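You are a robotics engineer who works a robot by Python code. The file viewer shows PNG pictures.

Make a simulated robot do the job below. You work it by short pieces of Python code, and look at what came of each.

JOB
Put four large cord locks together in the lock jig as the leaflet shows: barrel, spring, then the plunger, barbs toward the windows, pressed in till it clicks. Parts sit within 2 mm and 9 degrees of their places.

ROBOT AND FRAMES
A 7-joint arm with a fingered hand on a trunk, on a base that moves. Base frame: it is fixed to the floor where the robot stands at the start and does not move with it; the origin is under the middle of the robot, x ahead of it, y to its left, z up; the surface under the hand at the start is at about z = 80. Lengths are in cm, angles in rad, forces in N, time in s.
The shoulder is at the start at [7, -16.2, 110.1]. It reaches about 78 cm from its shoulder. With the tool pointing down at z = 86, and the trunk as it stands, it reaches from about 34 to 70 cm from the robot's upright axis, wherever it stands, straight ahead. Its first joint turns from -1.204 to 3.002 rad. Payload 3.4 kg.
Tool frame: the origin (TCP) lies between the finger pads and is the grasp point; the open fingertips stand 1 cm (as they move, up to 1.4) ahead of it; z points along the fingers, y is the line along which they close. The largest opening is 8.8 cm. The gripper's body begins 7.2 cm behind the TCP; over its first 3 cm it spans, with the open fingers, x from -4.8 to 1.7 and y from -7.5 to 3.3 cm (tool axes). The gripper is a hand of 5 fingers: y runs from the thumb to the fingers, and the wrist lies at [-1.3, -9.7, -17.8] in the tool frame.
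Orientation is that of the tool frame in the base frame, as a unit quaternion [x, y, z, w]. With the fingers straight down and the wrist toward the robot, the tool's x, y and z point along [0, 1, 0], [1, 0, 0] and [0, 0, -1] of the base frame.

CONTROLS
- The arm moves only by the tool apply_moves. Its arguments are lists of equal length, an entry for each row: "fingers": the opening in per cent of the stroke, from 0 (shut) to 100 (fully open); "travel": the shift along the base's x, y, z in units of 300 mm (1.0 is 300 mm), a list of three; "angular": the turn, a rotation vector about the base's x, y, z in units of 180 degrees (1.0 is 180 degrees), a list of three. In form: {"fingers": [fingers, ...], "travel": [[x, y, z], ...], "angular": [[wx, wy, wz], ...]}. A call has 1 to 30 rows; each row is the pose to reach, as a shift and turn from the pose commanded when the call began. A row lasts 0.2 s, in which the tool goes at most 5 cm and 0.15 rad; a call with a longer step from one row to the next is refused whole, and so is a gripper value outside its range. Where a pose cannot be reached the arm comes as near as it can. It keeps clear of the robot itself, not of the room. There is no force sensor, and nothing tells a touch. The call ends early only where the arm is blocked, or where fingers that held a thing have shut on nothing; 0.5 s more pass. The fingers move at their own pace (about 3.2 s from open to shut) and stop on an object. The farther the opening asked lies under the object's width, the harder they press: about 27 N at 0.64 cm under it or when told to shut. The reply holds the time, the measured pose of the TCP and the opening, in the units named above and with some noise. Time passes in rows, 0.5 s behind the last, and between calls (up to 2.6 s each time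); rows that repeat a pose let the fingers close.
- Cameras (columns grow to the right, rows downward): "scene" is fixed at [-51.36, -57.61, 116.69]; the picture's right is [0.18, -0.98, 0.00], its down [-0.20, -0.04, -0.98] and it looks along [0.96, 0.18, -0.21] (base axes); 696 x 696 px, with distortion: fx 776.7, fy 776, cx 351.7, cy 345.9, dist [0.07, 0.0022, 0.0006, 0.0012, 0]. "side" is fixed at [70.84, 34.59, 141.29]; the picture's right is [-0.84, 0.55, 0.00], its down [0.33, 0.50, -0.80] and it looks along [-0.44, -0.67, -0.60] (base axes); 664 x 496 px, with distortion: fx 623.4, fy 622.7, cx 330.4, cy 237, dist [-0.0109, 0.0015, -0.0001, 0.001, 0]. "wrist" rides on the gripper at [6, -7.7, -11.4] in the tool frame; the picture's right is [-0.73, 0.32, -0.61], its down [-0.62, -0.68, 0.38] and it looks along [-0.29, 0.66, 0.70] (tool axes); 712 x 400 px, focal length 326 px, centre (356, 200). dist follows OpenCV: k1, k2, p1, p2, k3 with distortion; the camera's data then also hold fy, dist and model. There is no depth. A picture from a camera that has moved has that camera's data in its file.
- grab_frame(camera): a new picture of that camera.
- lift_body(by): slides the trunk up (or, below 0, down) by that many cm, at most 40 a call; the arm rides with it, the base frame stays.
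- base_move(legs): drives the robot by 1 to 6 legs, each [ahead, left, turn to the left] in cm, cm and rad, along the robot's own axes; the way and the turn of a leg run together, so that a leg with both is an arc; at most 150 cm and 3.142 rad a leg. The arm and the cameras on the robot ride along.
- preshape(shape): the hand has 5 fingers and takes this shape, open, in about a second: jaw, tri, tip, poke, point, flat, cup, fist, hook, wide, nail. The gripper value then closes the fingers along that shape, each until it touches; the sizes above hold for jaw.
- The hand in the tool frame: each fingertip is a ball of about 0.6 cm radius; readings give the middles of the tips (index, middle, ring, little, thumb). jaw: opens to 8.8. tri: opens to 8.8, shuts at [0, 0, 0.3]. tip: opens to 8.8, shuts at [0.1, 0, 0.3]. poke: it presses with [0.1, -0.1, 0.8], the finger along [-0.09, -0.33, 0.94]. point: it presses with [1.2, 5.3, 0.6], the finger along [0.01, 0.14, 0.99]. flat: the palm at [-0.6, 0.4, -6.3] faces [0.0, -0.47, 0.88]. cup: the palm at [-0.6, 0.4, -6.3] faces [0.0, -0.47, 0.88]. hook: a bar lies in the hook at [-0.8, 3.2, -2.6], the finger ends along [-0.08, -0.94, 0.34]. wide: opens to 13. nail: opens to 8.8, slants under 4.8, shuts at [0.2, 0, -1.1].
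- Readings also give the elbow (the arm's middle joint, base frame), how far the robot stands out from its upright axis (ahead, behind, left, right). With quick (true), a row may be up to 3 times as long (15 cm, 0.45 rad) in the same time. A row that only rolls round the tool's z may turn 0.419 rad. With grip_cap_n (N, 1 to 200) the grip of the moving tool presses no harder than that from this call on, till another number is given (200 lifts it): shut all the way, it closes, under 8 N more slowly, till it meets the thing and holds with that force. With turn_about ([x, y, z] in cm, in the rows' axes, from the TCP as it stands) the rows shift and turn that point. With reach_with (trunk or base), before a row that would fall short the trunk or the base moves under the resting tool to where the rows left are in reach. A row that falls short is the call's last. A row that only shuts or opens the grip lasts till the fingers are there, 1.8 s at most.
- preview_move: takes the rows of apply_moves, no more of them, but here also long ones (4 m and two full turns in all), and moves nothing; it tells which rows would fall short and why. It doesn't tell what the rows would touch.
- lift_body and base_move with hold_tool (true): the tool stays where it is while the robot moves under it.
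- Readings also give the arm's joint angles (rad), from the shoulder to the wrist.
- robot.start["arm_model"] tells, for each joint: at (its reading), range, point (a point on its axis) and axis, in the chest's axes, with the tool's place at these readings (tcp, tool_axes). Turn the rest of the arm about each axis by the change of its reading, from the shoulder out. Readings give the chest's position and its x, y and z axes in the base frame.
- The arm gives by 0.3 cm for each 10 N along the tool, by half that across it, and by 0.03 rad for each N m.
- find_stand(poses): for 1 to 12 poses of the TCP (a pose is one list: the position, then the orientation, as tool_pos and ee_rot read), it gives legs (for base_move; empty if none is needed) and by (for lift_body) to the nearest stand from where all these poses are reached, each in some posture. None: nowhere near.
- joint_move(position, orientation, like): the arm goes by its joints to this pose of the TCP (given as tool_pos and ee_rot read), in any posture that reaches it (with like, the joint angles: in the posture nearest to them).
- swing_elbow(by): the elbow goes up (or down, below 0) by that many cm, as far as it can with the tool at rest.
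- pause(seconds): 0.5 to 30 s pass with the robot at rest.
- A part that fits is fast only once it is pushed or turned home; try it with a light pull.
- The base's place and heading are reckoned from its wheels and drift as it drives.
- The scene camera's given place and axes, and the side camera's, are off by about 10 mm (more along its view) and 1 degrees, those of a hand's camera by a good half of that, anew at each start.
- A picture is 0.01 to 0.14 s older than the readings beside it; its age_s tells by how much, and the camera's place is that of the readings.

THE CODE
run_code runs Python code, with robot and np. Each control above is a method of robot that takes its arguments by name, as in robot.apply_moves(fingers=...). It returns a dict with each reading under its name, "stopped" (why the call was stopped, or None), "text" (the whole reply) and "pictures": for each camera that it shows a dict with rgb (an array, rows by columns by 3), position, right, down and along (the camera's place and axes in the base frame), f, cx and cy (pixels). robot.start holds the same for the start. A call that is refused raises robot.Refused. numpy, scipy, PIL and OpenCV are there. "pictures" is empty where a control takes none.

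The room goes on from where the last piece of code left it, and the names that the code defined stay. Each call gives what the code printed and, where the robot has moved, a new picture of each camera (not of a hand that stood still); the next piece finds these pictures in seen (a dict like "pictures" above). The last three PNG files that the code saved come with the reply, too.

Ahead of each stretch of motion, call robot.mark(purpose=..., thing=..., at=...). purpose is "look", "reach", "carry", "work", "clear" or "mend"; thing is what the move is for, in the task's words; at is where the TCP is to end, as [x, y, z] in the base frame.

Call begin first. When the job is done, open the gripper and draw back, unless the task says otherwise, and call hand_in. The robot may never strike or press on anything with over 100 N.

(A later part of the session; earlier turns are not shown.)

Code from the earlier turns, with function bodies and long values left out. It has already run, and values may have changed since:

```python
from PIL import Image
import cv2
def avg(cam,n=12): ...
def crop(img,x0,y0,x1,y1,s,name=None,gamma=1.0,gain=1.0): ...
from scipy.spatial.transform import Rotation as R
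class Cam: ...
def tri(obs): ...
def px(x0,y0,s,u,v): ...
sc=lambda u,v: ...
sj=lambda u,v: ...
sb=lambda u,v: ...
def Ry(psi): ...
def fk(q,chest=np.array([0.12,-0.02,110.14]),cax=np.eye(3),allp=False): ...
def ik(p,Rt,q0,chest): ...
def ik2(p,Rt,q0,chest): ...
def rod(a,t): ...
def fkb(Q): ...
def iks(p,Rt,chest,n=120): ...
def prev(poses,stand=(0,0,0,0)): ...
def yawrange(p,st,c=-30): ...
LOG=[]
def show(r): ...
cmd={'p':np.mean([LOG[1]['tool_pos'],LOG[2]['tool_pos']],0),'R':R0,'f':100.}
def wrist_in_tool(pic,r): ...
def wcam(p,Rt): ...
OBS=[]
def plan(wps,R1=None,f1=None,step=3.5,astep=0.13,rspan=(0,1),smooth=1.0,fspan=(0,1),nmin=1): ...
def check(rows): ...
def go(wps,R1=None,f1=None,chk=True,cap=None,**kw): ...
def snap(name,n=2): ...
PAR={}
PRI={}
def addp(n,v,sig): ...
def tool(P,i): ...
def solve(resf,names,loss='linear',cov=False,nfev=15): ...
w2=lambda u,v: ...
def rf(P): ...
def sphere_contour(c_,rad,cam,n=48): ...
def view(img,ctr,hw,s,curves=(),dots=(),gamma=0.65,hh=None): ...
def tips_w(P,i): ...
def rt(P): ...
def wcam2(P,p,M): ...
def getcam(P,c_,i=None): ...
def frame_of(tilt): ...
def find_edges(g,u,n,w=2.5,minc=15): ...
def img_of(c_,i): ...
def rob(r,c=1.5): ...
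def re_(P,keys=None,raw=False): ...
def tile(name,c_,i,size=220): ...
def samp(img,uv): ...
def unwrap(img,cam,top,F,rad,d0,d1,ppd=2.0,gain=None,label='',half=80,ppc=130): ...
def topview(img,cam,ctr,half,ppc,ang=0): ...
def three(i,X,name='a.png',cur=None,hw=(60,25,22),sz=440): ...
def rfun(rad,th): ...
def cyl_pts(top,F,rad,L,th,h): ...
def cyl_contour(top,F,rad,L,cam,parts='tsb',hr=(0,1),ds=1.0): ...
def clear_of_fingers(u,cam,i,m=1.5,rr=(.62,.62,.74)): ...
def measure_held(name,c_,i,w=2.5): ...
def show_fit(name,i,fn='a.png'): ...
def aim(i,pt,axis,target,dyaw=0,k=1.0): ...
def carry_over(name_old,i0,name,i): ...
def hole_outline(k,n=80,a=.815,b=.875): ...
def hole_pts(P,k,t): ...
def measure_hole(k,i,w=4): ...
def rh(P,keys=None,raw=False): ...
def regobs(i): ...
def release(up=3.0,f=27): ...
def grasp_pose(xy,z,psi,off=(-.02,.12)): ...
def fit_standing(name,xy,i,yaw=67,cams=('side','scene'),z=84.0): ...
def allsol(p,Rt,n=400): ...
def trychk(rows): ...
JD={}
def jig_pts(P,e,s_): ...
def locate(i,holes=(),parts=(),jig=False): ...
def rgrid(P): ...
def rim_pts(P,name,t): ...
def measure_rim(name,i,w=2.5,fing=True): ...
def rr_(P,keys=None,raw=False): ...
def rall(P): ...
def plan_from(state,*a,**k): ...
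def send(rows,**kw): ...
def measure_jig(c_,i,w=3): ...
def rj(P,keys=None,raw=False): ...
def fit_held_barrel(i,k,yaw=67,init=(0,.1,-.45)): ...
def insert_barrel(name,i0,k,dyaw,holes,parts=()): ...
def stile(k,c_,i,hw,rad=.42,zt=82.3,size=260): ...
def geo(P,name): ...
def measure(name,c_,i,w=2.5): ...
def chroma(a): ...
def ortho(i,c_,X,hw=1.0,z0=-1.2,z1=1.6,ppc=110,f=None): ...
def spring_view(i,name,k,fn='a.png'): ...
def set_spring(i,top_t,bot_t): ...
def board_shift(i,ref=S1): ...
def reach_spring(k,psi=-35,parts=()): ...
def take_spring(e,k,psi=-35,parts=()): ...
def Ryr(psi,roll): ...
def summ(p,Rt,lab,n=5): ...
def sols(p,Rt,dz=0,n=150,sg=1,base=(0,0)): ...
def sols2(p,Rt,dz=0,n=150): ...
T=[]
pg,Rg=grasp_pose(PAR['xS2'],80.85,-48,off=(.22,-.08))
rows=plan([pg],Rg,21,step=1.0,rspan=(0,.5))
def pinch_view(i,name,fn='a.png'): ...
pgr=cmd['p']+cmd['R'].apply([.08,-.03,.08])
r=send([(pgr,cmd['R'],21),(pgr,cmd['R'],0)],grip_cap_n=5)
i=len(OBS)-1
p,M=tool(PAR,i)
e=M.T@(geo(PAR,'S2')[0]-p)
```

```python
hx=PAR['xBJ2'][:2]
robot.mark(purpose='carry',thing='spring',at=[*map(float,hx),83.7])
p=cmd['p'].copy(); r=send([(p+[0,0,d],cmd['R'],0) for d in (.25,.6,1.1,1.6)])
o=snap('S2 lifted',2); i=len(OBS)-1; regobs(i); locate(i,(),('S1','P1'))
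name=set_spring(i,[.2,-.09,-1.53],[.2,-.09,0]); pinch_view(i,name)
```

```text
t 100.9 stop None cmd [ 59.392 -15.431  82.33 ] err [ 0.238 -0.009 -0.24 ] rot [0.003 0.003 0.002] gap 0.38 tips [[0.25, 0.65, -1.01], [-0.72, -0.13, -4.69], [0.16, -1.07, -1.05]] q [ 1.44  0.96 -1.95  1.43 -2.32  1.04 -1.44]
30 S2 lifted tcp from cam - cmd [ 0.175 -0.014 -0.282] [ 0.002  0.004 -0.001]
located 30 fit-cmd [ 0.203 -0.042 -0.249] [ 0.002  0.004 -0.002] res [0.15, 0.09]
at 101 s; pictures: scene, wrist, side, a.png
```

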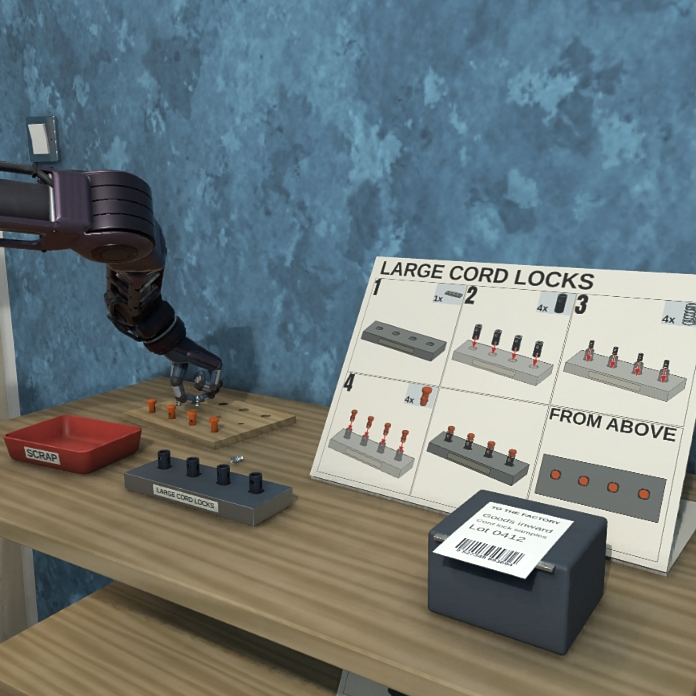

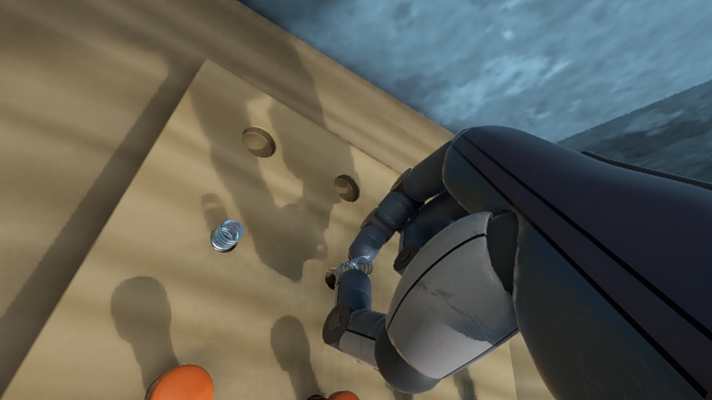

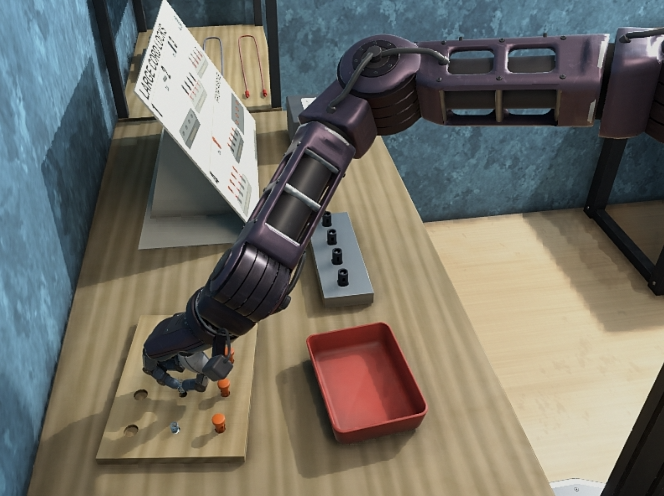

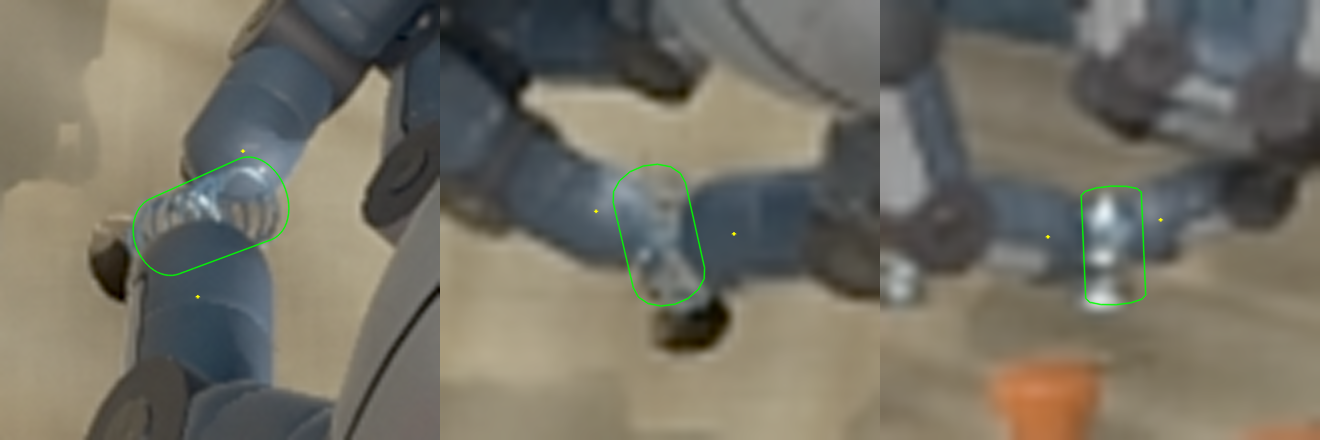

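```python
TT,BT=np.array([.2,-.1,-1.47]),np.array([.2,-.2,.05])
Rh=Ry(-35)*R.from_rotvec([-.04,0,0]); ph=np.r_[hx,84.1+.55]-Rh.apply(BT)-[.1,-.05,.0]
p=cmd['p'].copy()
rows=plan([p+[0,0,3.2],ph+[0,0,2.0],ph],Rh,0,smooth=.9,rspan=(.15,.8),step=2.5); check(rows); r=send(rows)
o=snap('S2 over BJ2',3); i=len(OBS)-1; regobs(i); locate(i,(),('BJ1',),True)
name=set_spring(i,TT,BT); spring_view(i,name,2); pinch_view(i,name,'b.png')
```

```text
t 104.5 stop None cmd [ 31.205 -25.399  84.708] err [ 0.065 -0.081 -0.108] rot [ 0.002 -0.001 -0.006] gap 0.29 tips [[0.25, 0.65, -1.01], [-0.72, -0.13, -4.69], [0.16, -1.07, -1.05]] q [ 1.5   2.02 -2.1   2.15 -2.67  0.72 -1.81]
31 S2 over BJ2 tcp from cam - cmd [-0.155 -0.202 -0.116] [ 0.003  0.001 -0.005]
located 31 fit-cmd [-0.029 -0.094 -0.122] [ 0.002  0.002 -0.006] res [0.15, 0.18, 0.37, 0.17, 1.8]
foot [ 31.13  -25.216  84.529] minus bore [-0.127 -0.044] in tool [ 0.2  -0.2   0.05] axis [ 0.023 -0.017  1.   ]
at 105 s; pictures: scene, wrist, side, a.png, b.png
```

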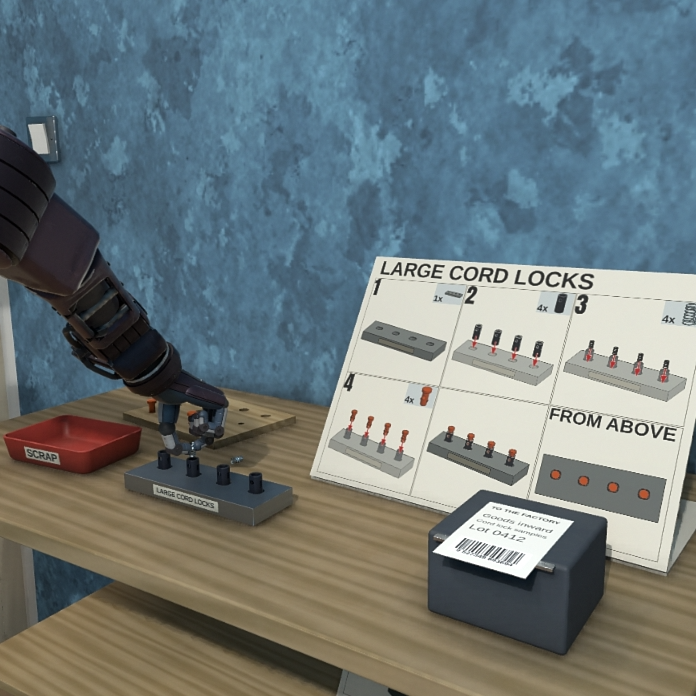

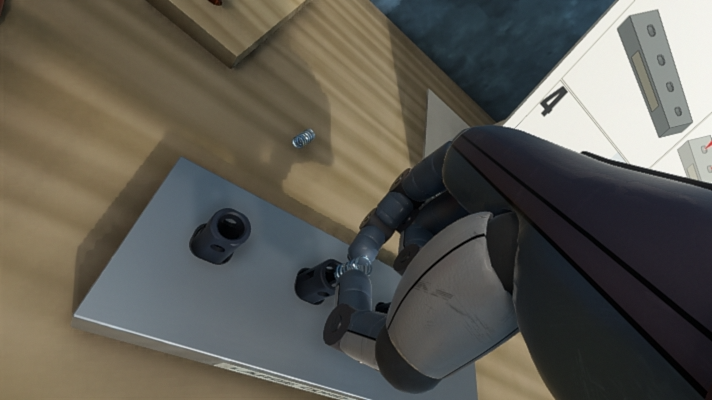

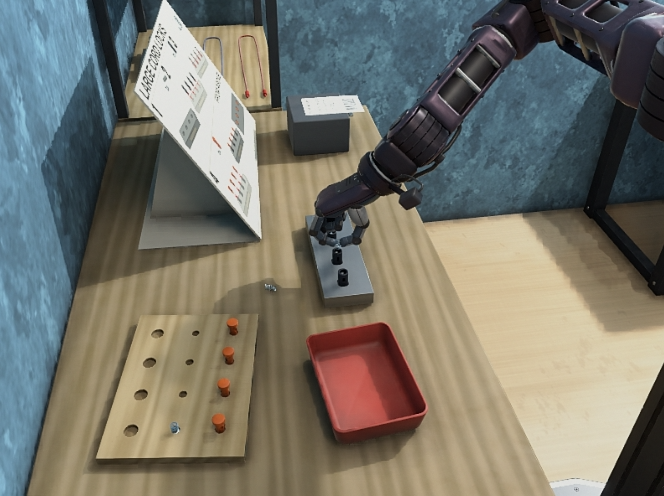

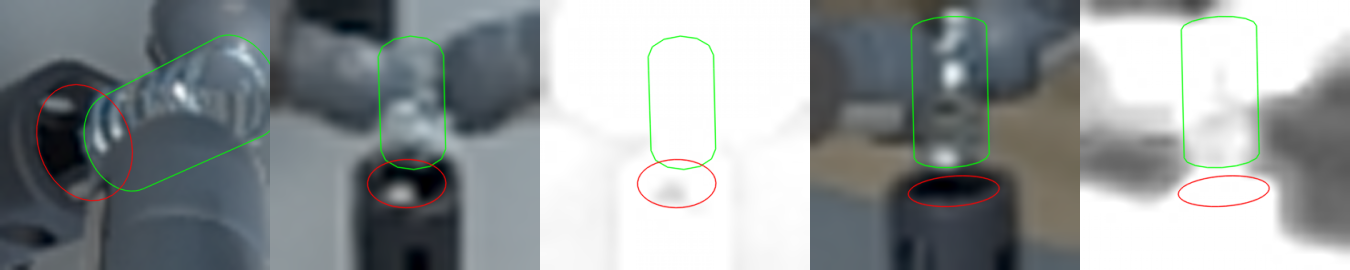

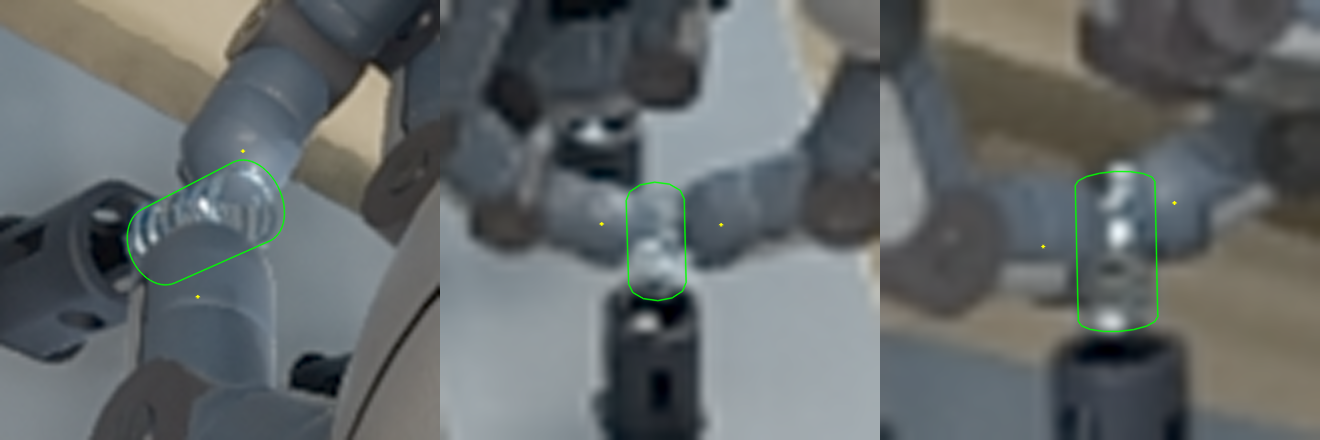

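```python
def foot_err(i,k):
    name=set_spring(i,TT,BT); g=geo(PAR,name); bot=g[0]-g[1][:,2]*g[3]; e=bot-np.r_[(PAR[f'xBJ{k}'][:2]+PAR[f'xh{k}'])/2,84.1]; print('foot - mouth',e); return name,e
def spring_in(i,k,parts,depth=.42):
    name,e=foot_err(i,k); p=cmd['p']-np.r_[e[:2],0]
    send([(p-[0,0,(e[2]-.1)*a],cmd['R'],0) for a in (.4,1)])
    snap('S mouth',1); i=len(OBS)-1; regobs(i); locate(i,(),parts,True); name,e=foot_err(i,k); assert np.linalg.norm(e[:2])<.17
    p=cmd['p']-np.r_[e[:2],0]
    send([(p-[0,0,(e[2]+depth)*a],cmd['R'],0) for a in (.08,.5,1)])
    snap('S in',2); i=len(OBS)-1; regobs(i); locate(i,(),parts,True); name,e=foot_err(i,k); pinch_view(i,name)
HANDPOLY=np.array([(712,400),(712,120),(450,115),(380,160),(325,225),(318,255),(290,272),(292,305),(315,345),(385,400)],np.int32)
spring_in(31,2,('BJ1',))
```

```text
foot - mouth [-0.116 -0.031  0.429]
t 106.0 stop None cmd [ 31.321 -25.368  84.379] err [ 0.089 -0.102 -0.179] rot [ 0.002 -0.001 -0.006] gap 0.28 tips [[0.25, 0.65, -1.01], [-0.72, -0.13, -4.69], [0.27, -1.1, -1.11]] q [ 1.52  2.01 -2.12  2.15 -2.69  0.73 -1.79]
32 S mouth tcp from cam - cmd [ 0.19  -0.042 -0.149] [-0.     0.    -0.005]
located 32 fit-cmd [ 0.142 -0.025 -0.164] [ 0.001  0.001 -0.006] res [0.18, 0.23, 0.27, 1.73]
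foot - mouth [0.171 0.07  0.058]
Traceback (most recent call last):
  File "code66", line 12, in <module>
    spring_in(31,2,('BJ1',))
    ~~~~~~~~~^^^^^^^^^^^^^^^
  File "code66", line 7, in spring_in
    snap('S mouth',1); i=len(OBS)-1; regobs(i); locate(i,(),parts,True); name,e=foot_err(i,k); assert np.linalg.norm(e[:2])<.17
                                                                                                      ^^^^^^^^^^^^^^^^^^^^^^^^^
AssertionError
at 106 s; pictures: scene, wrist, side
```

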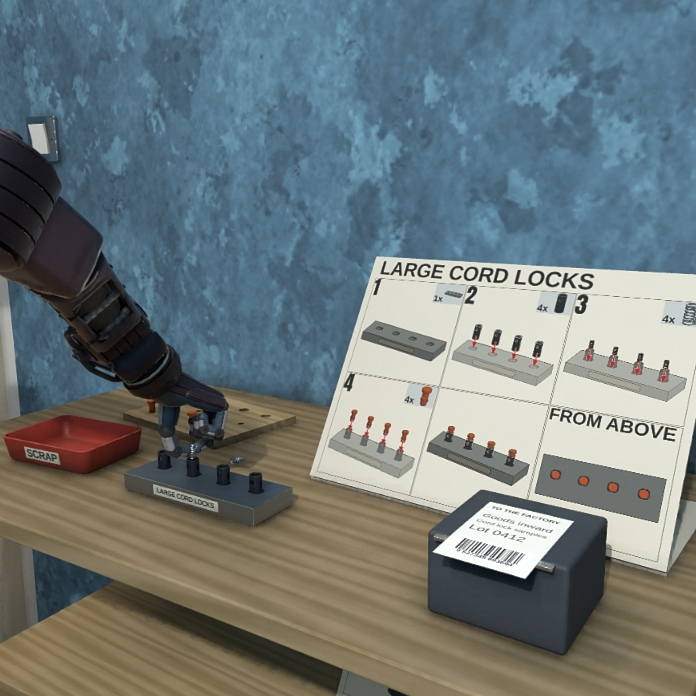

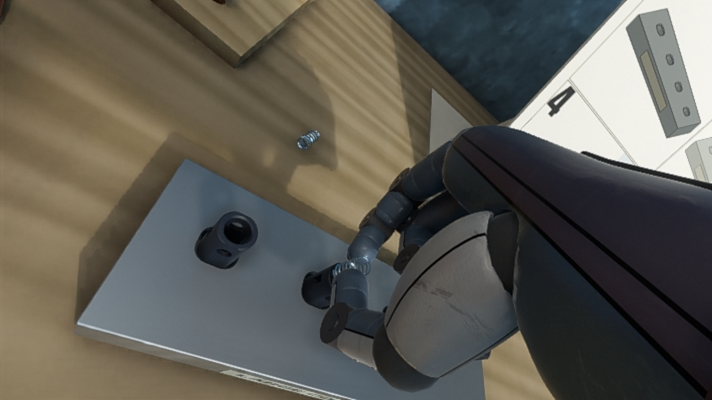

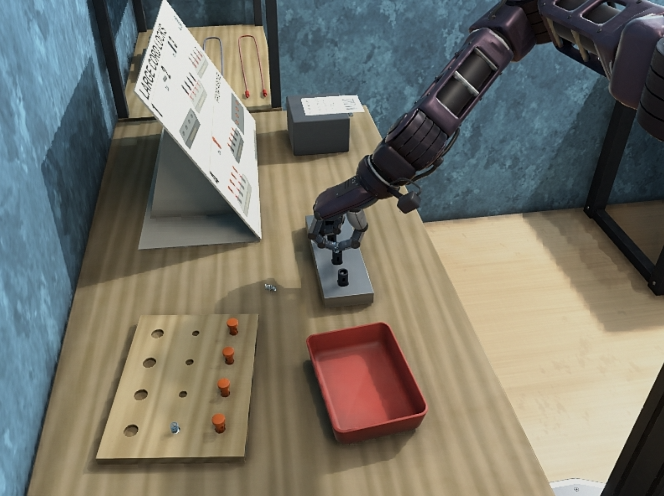

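```python
i=32; name,e=foot_err(i,2); spring_view(i,name,2); pinch_view(i,name,'b.png')
for j in (31,32): print(PAR[f'o{j}'],{k[0]:(len(v['s']),float(np.median(rj(PAR,[k],True)[0]).round(2))) for k,v in JD.items() if k[2]==j})
```

```text
foot - mouth [0.171 0.07  0.058]
foot [ 31.417 -25.115  84.158] minus bore [0.16  0.057] in tool [ 0.2  -0.2   0.05] axis [ 0.022 -0.015  1.   ]
[-0.042  0.002 -0.071 -0.001  0.001 -0.   ] {('jA', 'jB'): (32, 0.18), ('jB', 'jC'): (5, 0.37), ('jC', 'jD'): (22, -0.17), ('jD', 'jA'): (20, -1.8)}
[ 0.018  0.031 -0.081 -0.     0.001 -0.   ] {('jA', 'jB'): (28, 0.23), ('jC', 'jD'): (20, -0.27), ('jD', 'jA'): (20, -1.73)}
at 106 s; pictures: a.png, b.png
```

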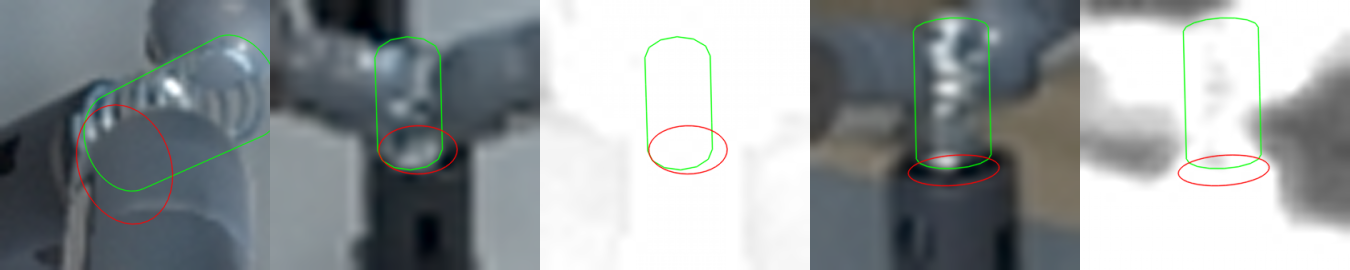

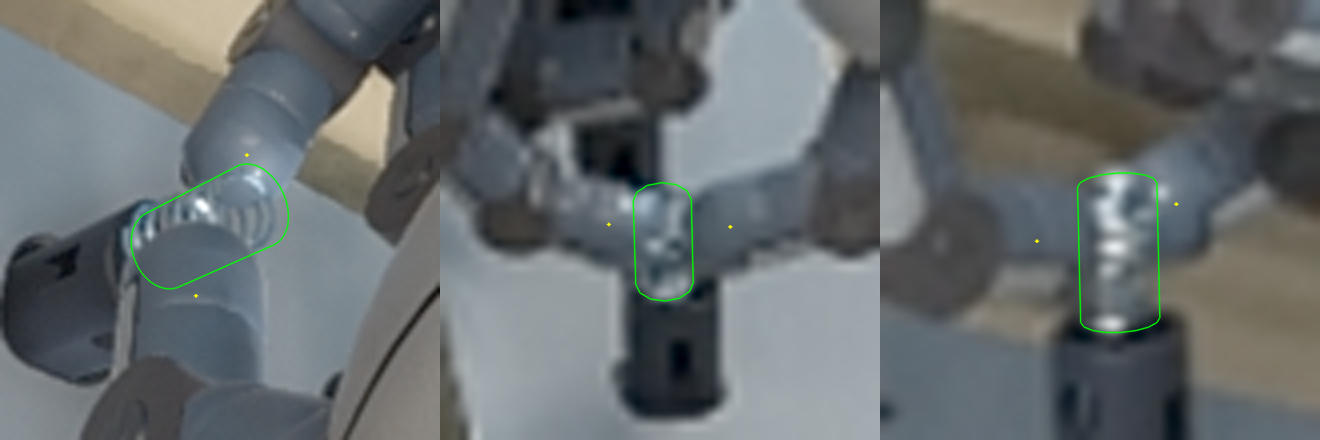

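```python
TT,BT=np.array([.25,-.1,-1.47]),np.array([.3,-.2,.05])
_mj=measure_jig
def measure_jig(c_,i,w=3):
    _mj(c_,i,w); JD.pop((('jD','jA'),c_,i),None) if DROP_DA else None
DROP_DA=True
r=send([(cmd['p']+[-.19,-.12,-.03],cmd['R'],0)])
snap('S mouth',2); i=len(OBS)-1; regobs(i); locate(i,(),('BJ1',),True); name,e=foot_err(i,2); spring_view(i,name,2)
```

```text
t 106.5 stop None cmd [ 31.131 -25.488  84.349] err [ 0.039 -0.072 -0.119] rot [ 0.002 -0.001 -0.006] gap 0.28 tips [[0.25, 0.65, -1.01], [-0.72, -0.13, -4.69], [0.27, -1.1, -1.11]] q [ 1.51  2.02 -2.12  2.15 -2.69  0.72 -1.8 ]
33 S mouth tcp from cam - cmd [ 0.084 -0.084 -0.152] [-0.     0.    -0.004]
located 33 fit-cmd [ 0.085 -0.027 -0.148] [ 0.001  0.001 -0.005] res [0.18, 0.07, 0.28]
foot - mouth [-0.018  0.028  0.043]
foot [ 31.228 -25.156  84.143] minus bore [-0.029  0.016] in tool [ 0.3  -0.2   0.05] axis [ 0.003 -0.043  0.999]
at 106 s; pictures: scene, wrist, side, a.png
```

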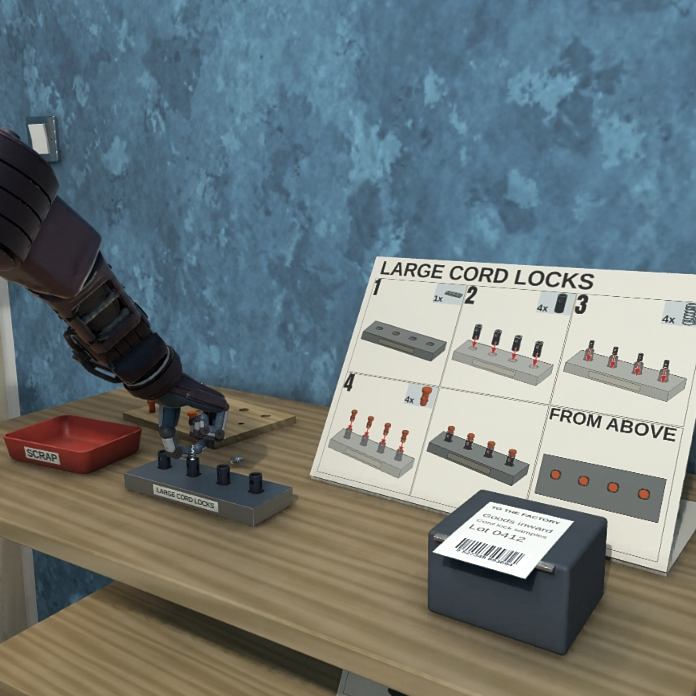

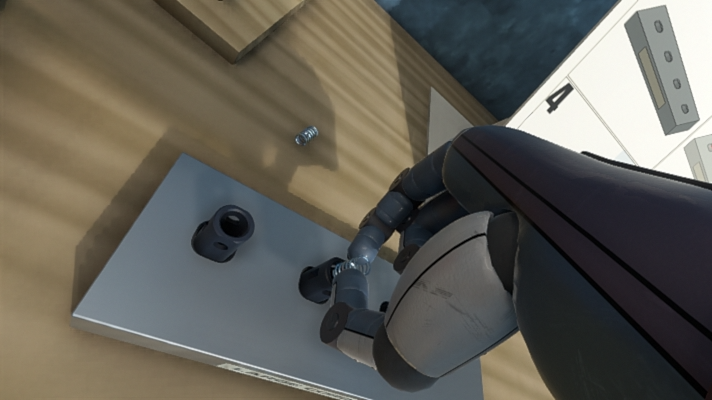

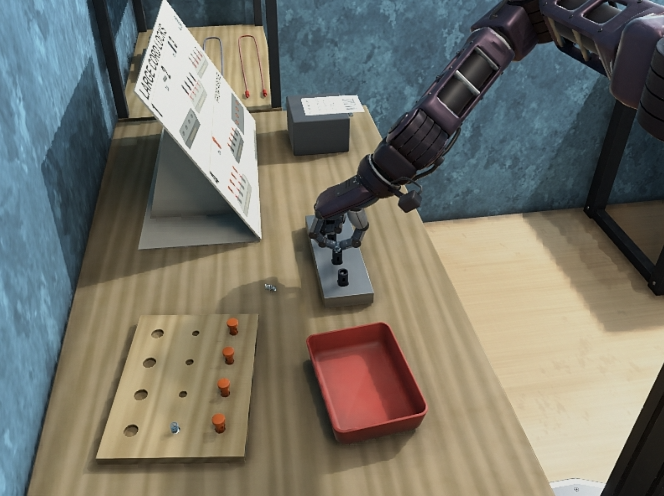

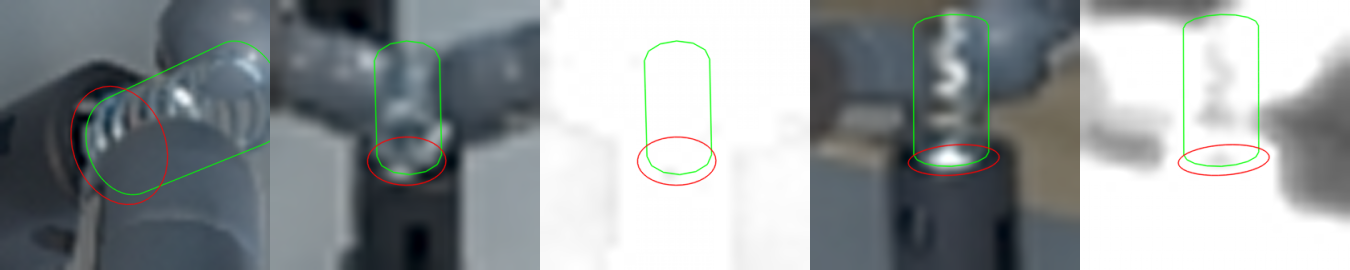

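```python
p=cmd['p']+[0.01,-.02,0]
r=send([(p-[0,0,d],cmd['R'],0) for d in (.2,.45)])
snap('S in',2); i=len(OBS)-1; regobs(i); locate(i,(),('BJ1',),True); name,e=foot_err(i,2); pinch_view(i,name)
```

```text
t 107.1 stop None cmd [ 31.141 -25.508  83.899] err [ 0.169  0.028 -0.069] rot [ 0.002 -0.001 -0.006] gap 0.28 tips [[0.25, 0.65, -1.01], [-0.72, -0.13, -4.69], [0.27, -1.1, -1.11]] q [ 1.52  2.01 -2.14  2.14 -2.71  0.72 -1.78]
34 S in tcp from cam - cmd [ 0.11  -0.202 -0.02 ] [ 0.001  0.002 -0.004]
located 34 fit-cmd [ 0.083  0.002 -0.102] [ 0.002  0.002 -0.005] res [0.14, 0.06, 0.26]
foot - mouth [-0.011  0.038 -0.361]
at 107 s; pictures: scene, wrist, side, a.png
```

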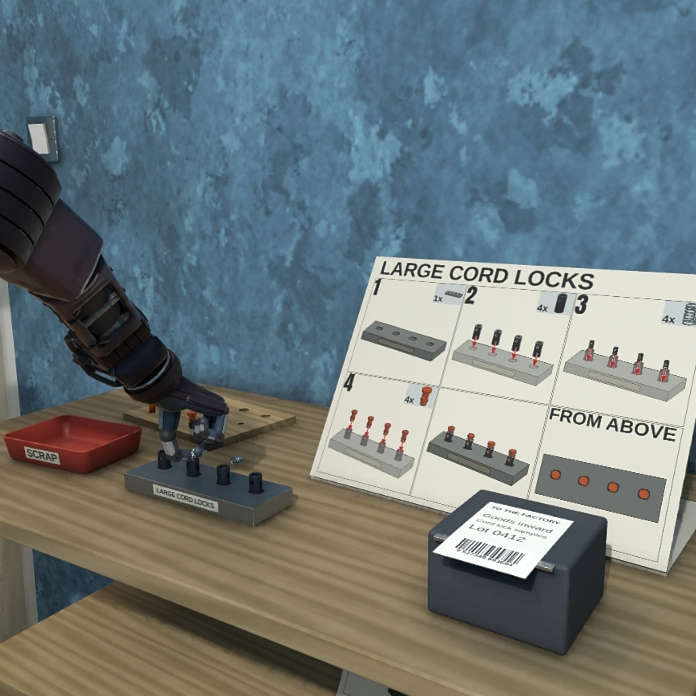

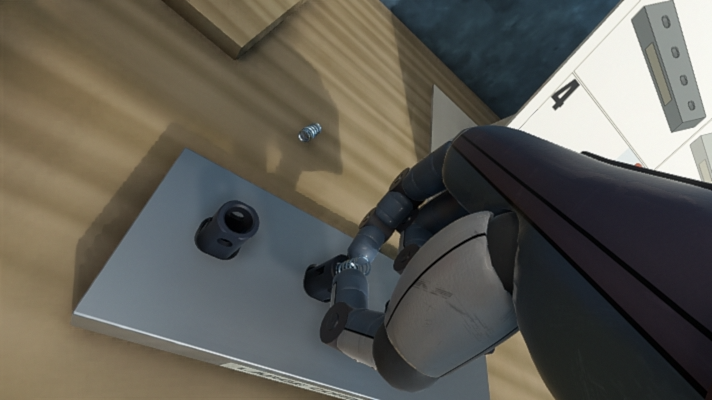

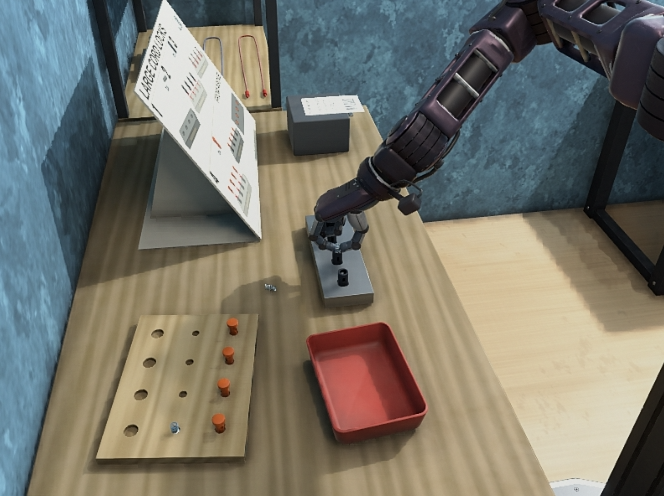

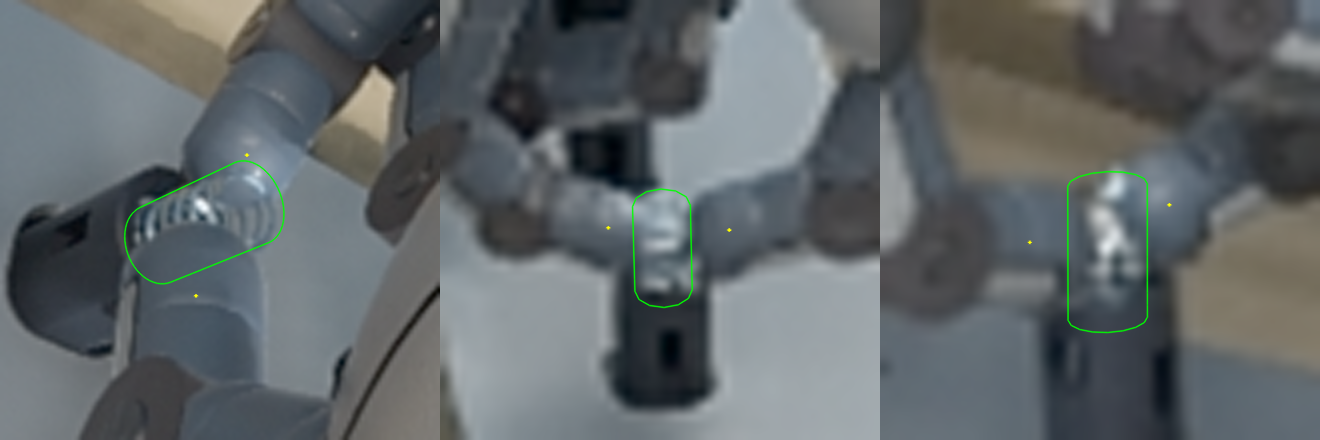

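```python
r=send(release(2.5,21))
o=snap('S released',2); i=len(OBS)-1; regobs(i); locate(i,(),('BJ1',),True)
three(i,PAR['xBJ2'][:3],hw=(44,20,20),sz=330);
fb=board_shift(i,OBS[24]['side'])
```

```text
t 108.5 stop None cmd [ 31.141 -25.508  83.899] err [ 0.169  0.038 -0.069] rot [ 0.002 -0.001 -0.006] gap 1.94 tips [[0.18, 1.55, -1.0], [-0.63, -0.23, -3.99], [0.16, -1.6, -1.18]] q [ 1.52  2.01 -2.14  2.14 -2.71  0.72 -1.78]
35 S released tcp from cam - cmd [ 0.113 -0.191 -0.02 ] [ 0.001  0.002 -0.004]
located 35 fit-cmd [ 0.085  0.012 -0.119] [ 0.002  0.002 -0.005] res [0.16, 0.06, 0.23]
board 0.9564690307693842 turn 0.07596192 shift at S1,S4 [-0.052  0.039] [-0.035  0.028]
at 108 s; pictures: scene, wrist, side, a.png
```

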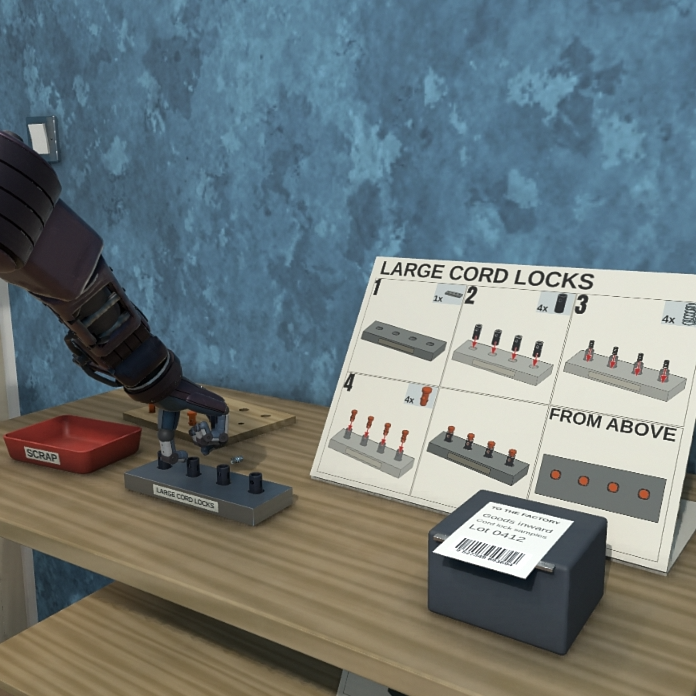

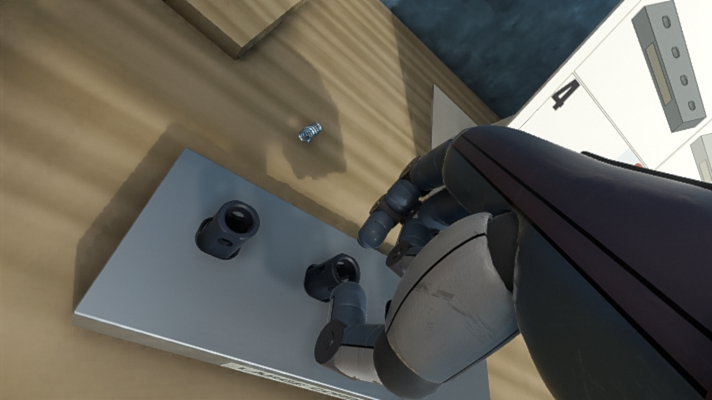

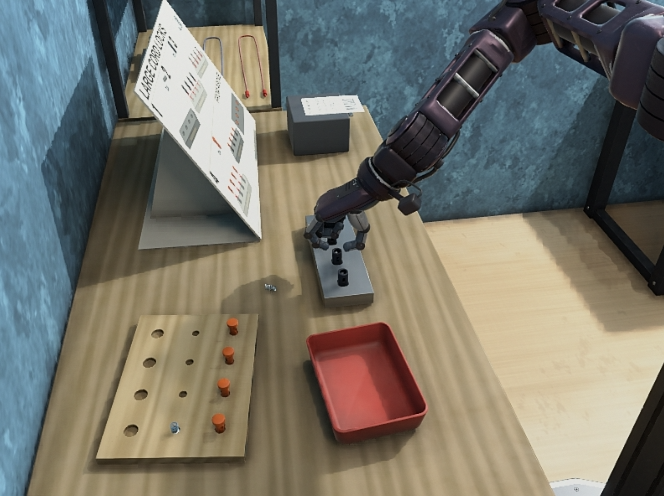

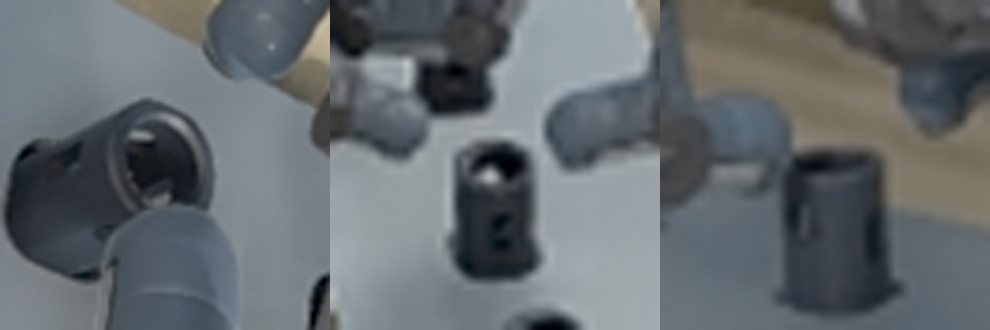

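```python
for n in ['xS1','xS2','xS3','xS4','xP1','xP2','xP3','xP4','xbA','xbB','xbC','xbD']: addp(n,fb(PAR[n]),.05)
CO=np.array([.15,-.03,0])
pg,Rg=grasp_pose(PAR['xS1'],80.72,-48,off=(.22,-.14))
robot.mark(purpose='reach',thing='spring',at=[float(a) for a in pg])
rows=plan([cmd['p']+[0,0,2.0],pg+[0,0,4.8],pg],Rg,21,smooth=1.0,rspan=(0.05,.8)); check(rows); send(rows)
snap('S1 around',2); i=len(OBS)-1; regobs(i); locate(i,(),('S1',))
p,M=tool(PAR,i); e=M.T@(geo(PAR,'S1')[0]-p); print('top in tool',e); pinch_view(i,'S1')
```

```text
t 111.9 stop None cmd [ 61.984 -11.24   80.72 ] err [0.446 0.    0.01 ] rot [ 0.003 -0.001  0.003] gap 2.03 tips [[0.22, 1.65, -1.1], [-0.72, -0.29, -3.89], [0.16, -1.6, -1.18]] q [ 1.42  0.8  -1.97  1.32 -2.3   1.04 -1.39]
36 S1 around tcp from cam - cmd [ 0.159 -0.167 -0.056] [0.002 0.001 0.003]
located 36 fit-cmd [ 0.247 -0.114 -0.004] [ 0.002 -0.     0.003] res [0.31]
top in tool [ 0.207 -0.269 -1.493]
at 112 s; pictures: scene, wrist, side, a.png
```

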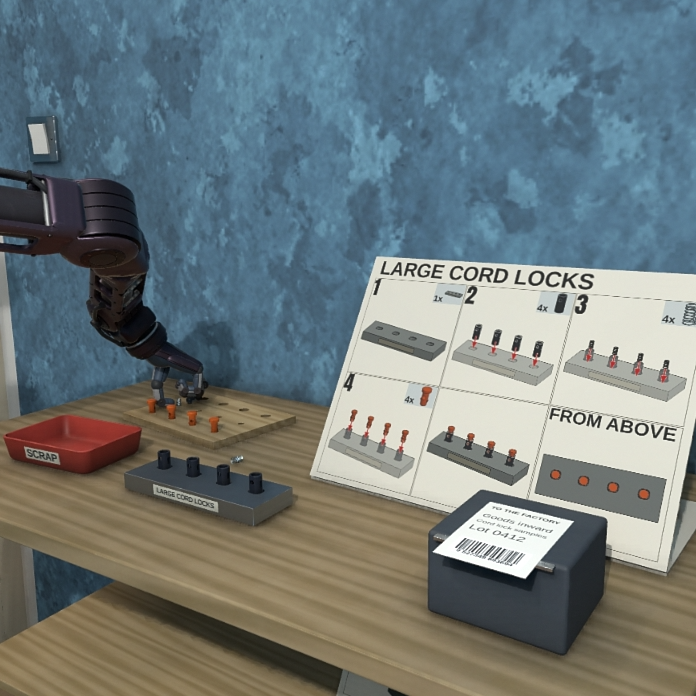

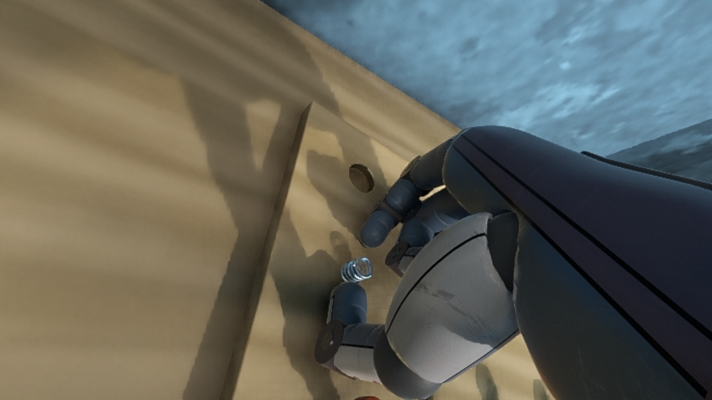

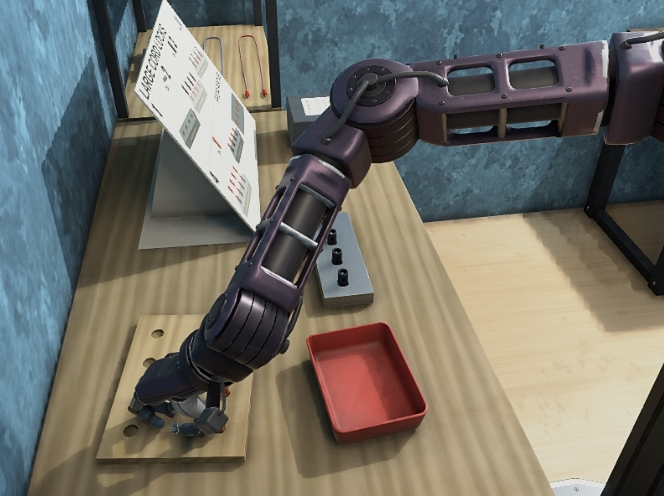

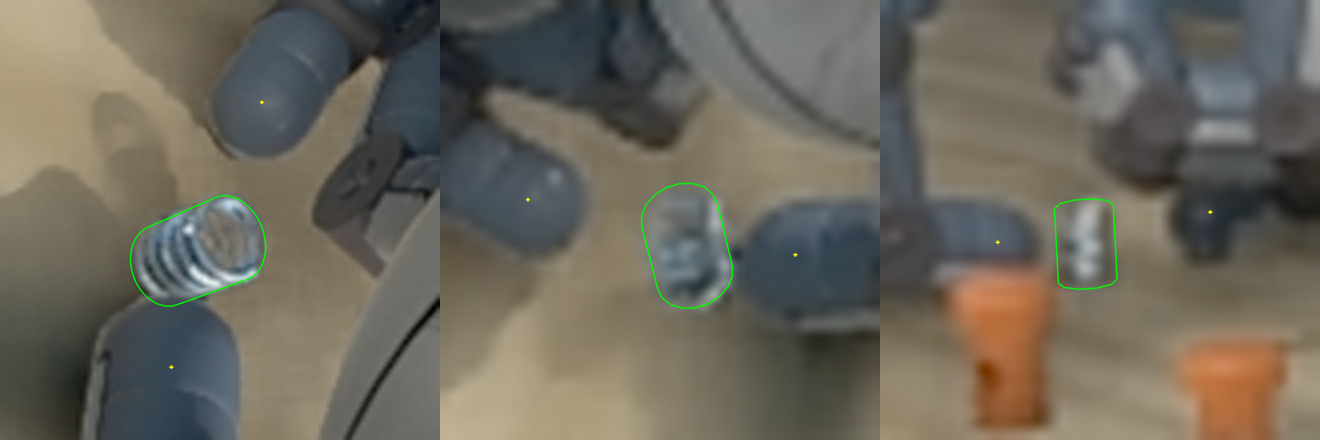

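```python
pgr=cmd['p']+cmd['R'].apply([0,-.07,.02])
r=send([(pgr,cmd['R'],21),(pgr,cmd['R'],0)],grip_cap_n=5)
snap('S1 grip',2); i=len(OBS)-1; regobs(i); pinch_view(i,'S1','c.png')
ft=np.array(r['fingertips']); d=np.linalg.norm(ft[0]-ft[4]); assert r['finger_gap']<.9 and 1.55<d<1.95,(d,)
hx=PAR['xBJ1'][:2]
robot.mark(purpose='carry',thing='spring',at=[*map(float,hx),83.7])
TT,BT=np.array([.2,-.12,-1.47]),np.array([.2,-.2,.05])
Rh=Ry(-35)*R.from_rotvec([-.04,0,0]); ph=np.r_[hx,84.1+.4]-Rh.apply(BT)-[.08,-.04,-.12]
p=cmd['p'].copy(); rows=[(p+[0,0,d],cmd['R'],0) for d in (.2,.5,1.0)]
rows+=plan_from(rows[-1],[p+[0,0,4.8],ph+[0,0,2.0],ph],Rh,0,smooth=.9,rspan=(.15,.8),step=2.5); check(rows); r=send(rows)
o=snap('S1 over BJ1',3); i=len(OBS)-1; regobs(i); locate(i,(),('P4','P3'),True)
name,e=foot_err(i,1); spring_view(i,name,1); pinch_view(i,name,'b.png')
```

```text
t 113.6 stop None cmd [ 61.937 -11.188  80.7  ] err [ 0.233  0.018 -0.04 ] rot [0.002 0.001 0.003] gap 0.63 tips [[0.31, 0.67, -1.09], [-0.7, -0.19, -4.38], [0.2, -1.12, -1.18]] q [ 1.42  0.8  -1.97  1.32 -2.3   1.04 -1.38]
37 S1 grip tcp from cam - cmd [ 0.299 -0.019 -0.104] [0.002 0.001 0.005]
t 118.0 stop None cmd [ 33.146 -21.009  84.678] err [ 0.094 -0.171  0.112] rot [ 0.001  0.001 -0.001] gap 0.51 tips [[0.29, 0.58, -1.14], [-0.74, -0.26, -4.83], [0.18, -1.01, -1.23]] q [ 1.55  1.93 -2.16  2.27 -2.77  0.89 -1.66]
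38 S1 over BJ1 tcp from cam - cmd [-0.031 -0.216  0.06 ] [-0.002  0.002  0.001]
located 38 fit-cmd [ 0.054 -0.159  0.002] [-0.     0.001 -0.   ] res [0.18, 0.1, 0.16]
foot - mouth [-0.011 -0.107  0.522]
foot [ 33.152 -20.892  84.622] minus bore [-0.026 -0.119] in tool [ 0.2  -0.2   0.05] axis [ 0.012 -0.007  1.   ]
at 118 s; pictures: scene, wrist, side, c.png, a.png, b.png
```

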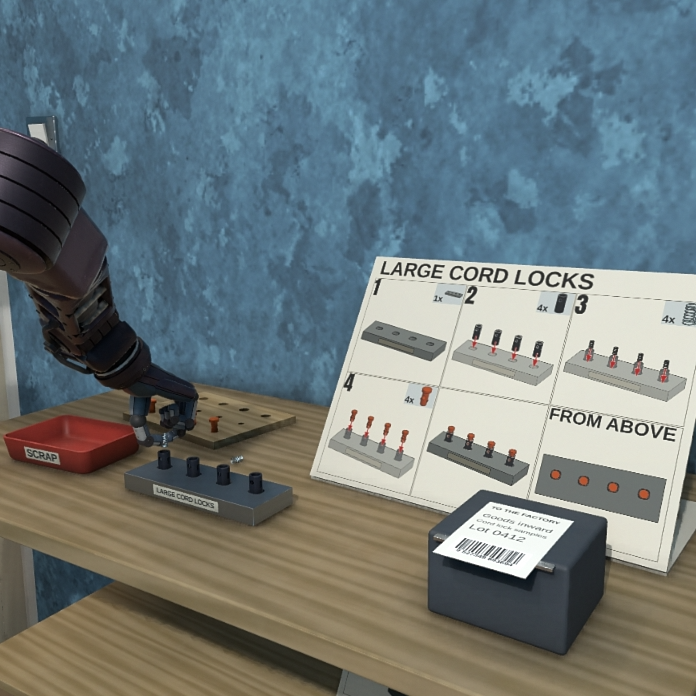

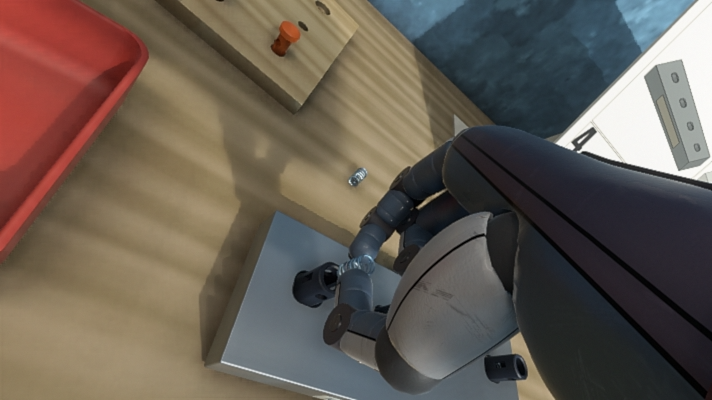

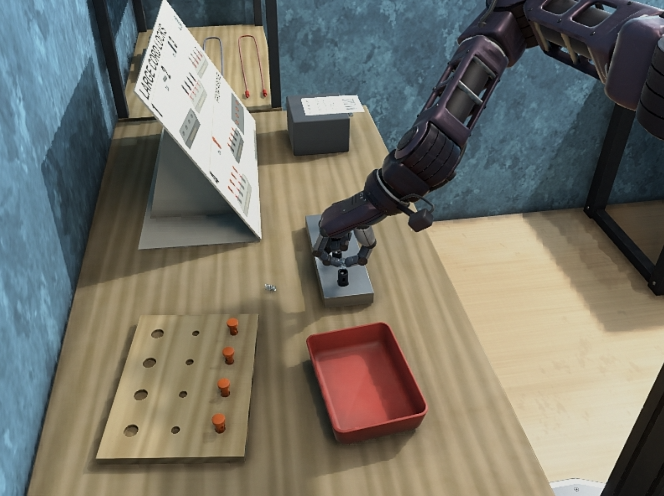

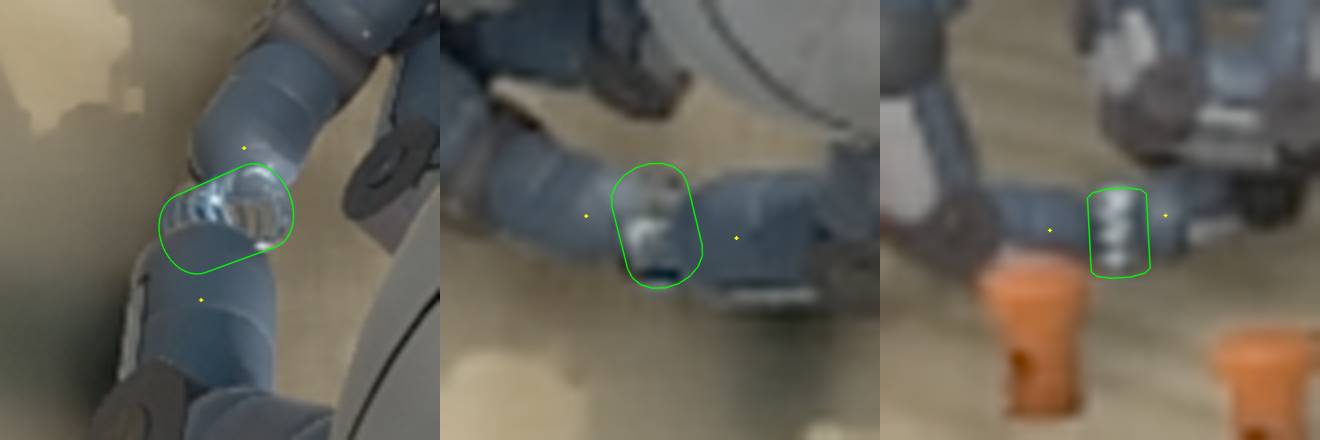

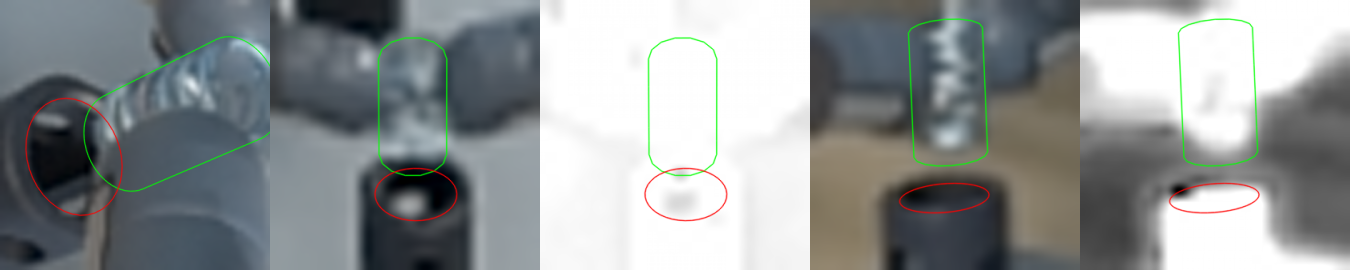

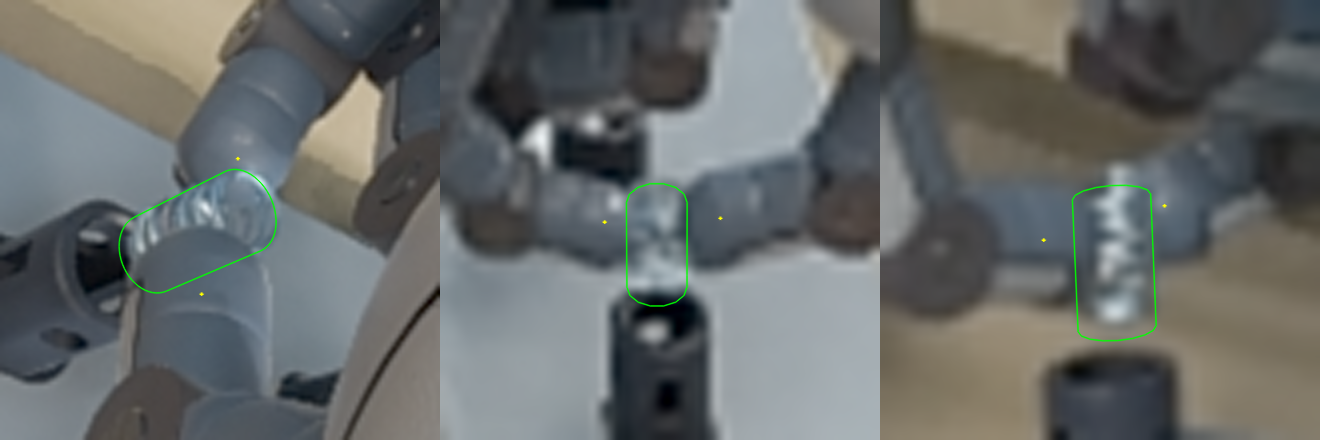

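```python
TT,BT=np.array([.2,-.1,-1.59]),np.array([.23,-.2,-.07])
locate(38,(),('P4','BJ4','BJ1'),True)
name,e=foot_err(38,1); p=cmd['p']-np.r_[e[:2]*.7,0]
send([(p-[0,0,(e[2]-.08)*a],cmd['R'],0) for a in (.5,1)])
snap('S mouth',2); i=len(OBS)-1; regobs(i); locate(i,(),('P4','BJ4','BJ1'),True); name,e=foot_err(i,1); spring_view(i,name,1)
```

```text
located 38 fit-cmd [ 0.072 -0.167 -0.012] [-0.001  0.001  0.001] res [0.12, 0.12, 0.16, 0.45, 0.31]
foot - mouth [ 0.021 -0.086  0.627]
t 118.7 stop None cmd [ 33.131 -20.949  84.131] err [ 0.059 -0.101  0.129] rot [0.001 0.001 0.003] gap 0.51 tips [[0.29, 0.58, -1.14], [-0.74, -0.26, -4.83], [0.18, -1.01, -1.23]] q [ 1.55  1.92 -2.18  2.26 -2.79  0.89 -1.63]
39 S mouth tcp from cam - cmd [ 0.09  -0.151  0.001] [-0.003  0.001  0.001]
located 39 fit-cmd [ 0.103 -0.148  0.008] [-0.002  0.002  0.001] res [0.14, 0.08, 0.2, 0.43, 0.37]
foot - mouth [ 0.037 -0.007  0.1  ]
foot [ 33.2   -20.792  84.2  ] minus bore [ 0.022 -0.02 ] in tool [ 0.23 -0.2  -0.07] axis [ 0.011 -0.029  1.   ]
at 119 s; pictures: scene, wrist, side, a.png
```

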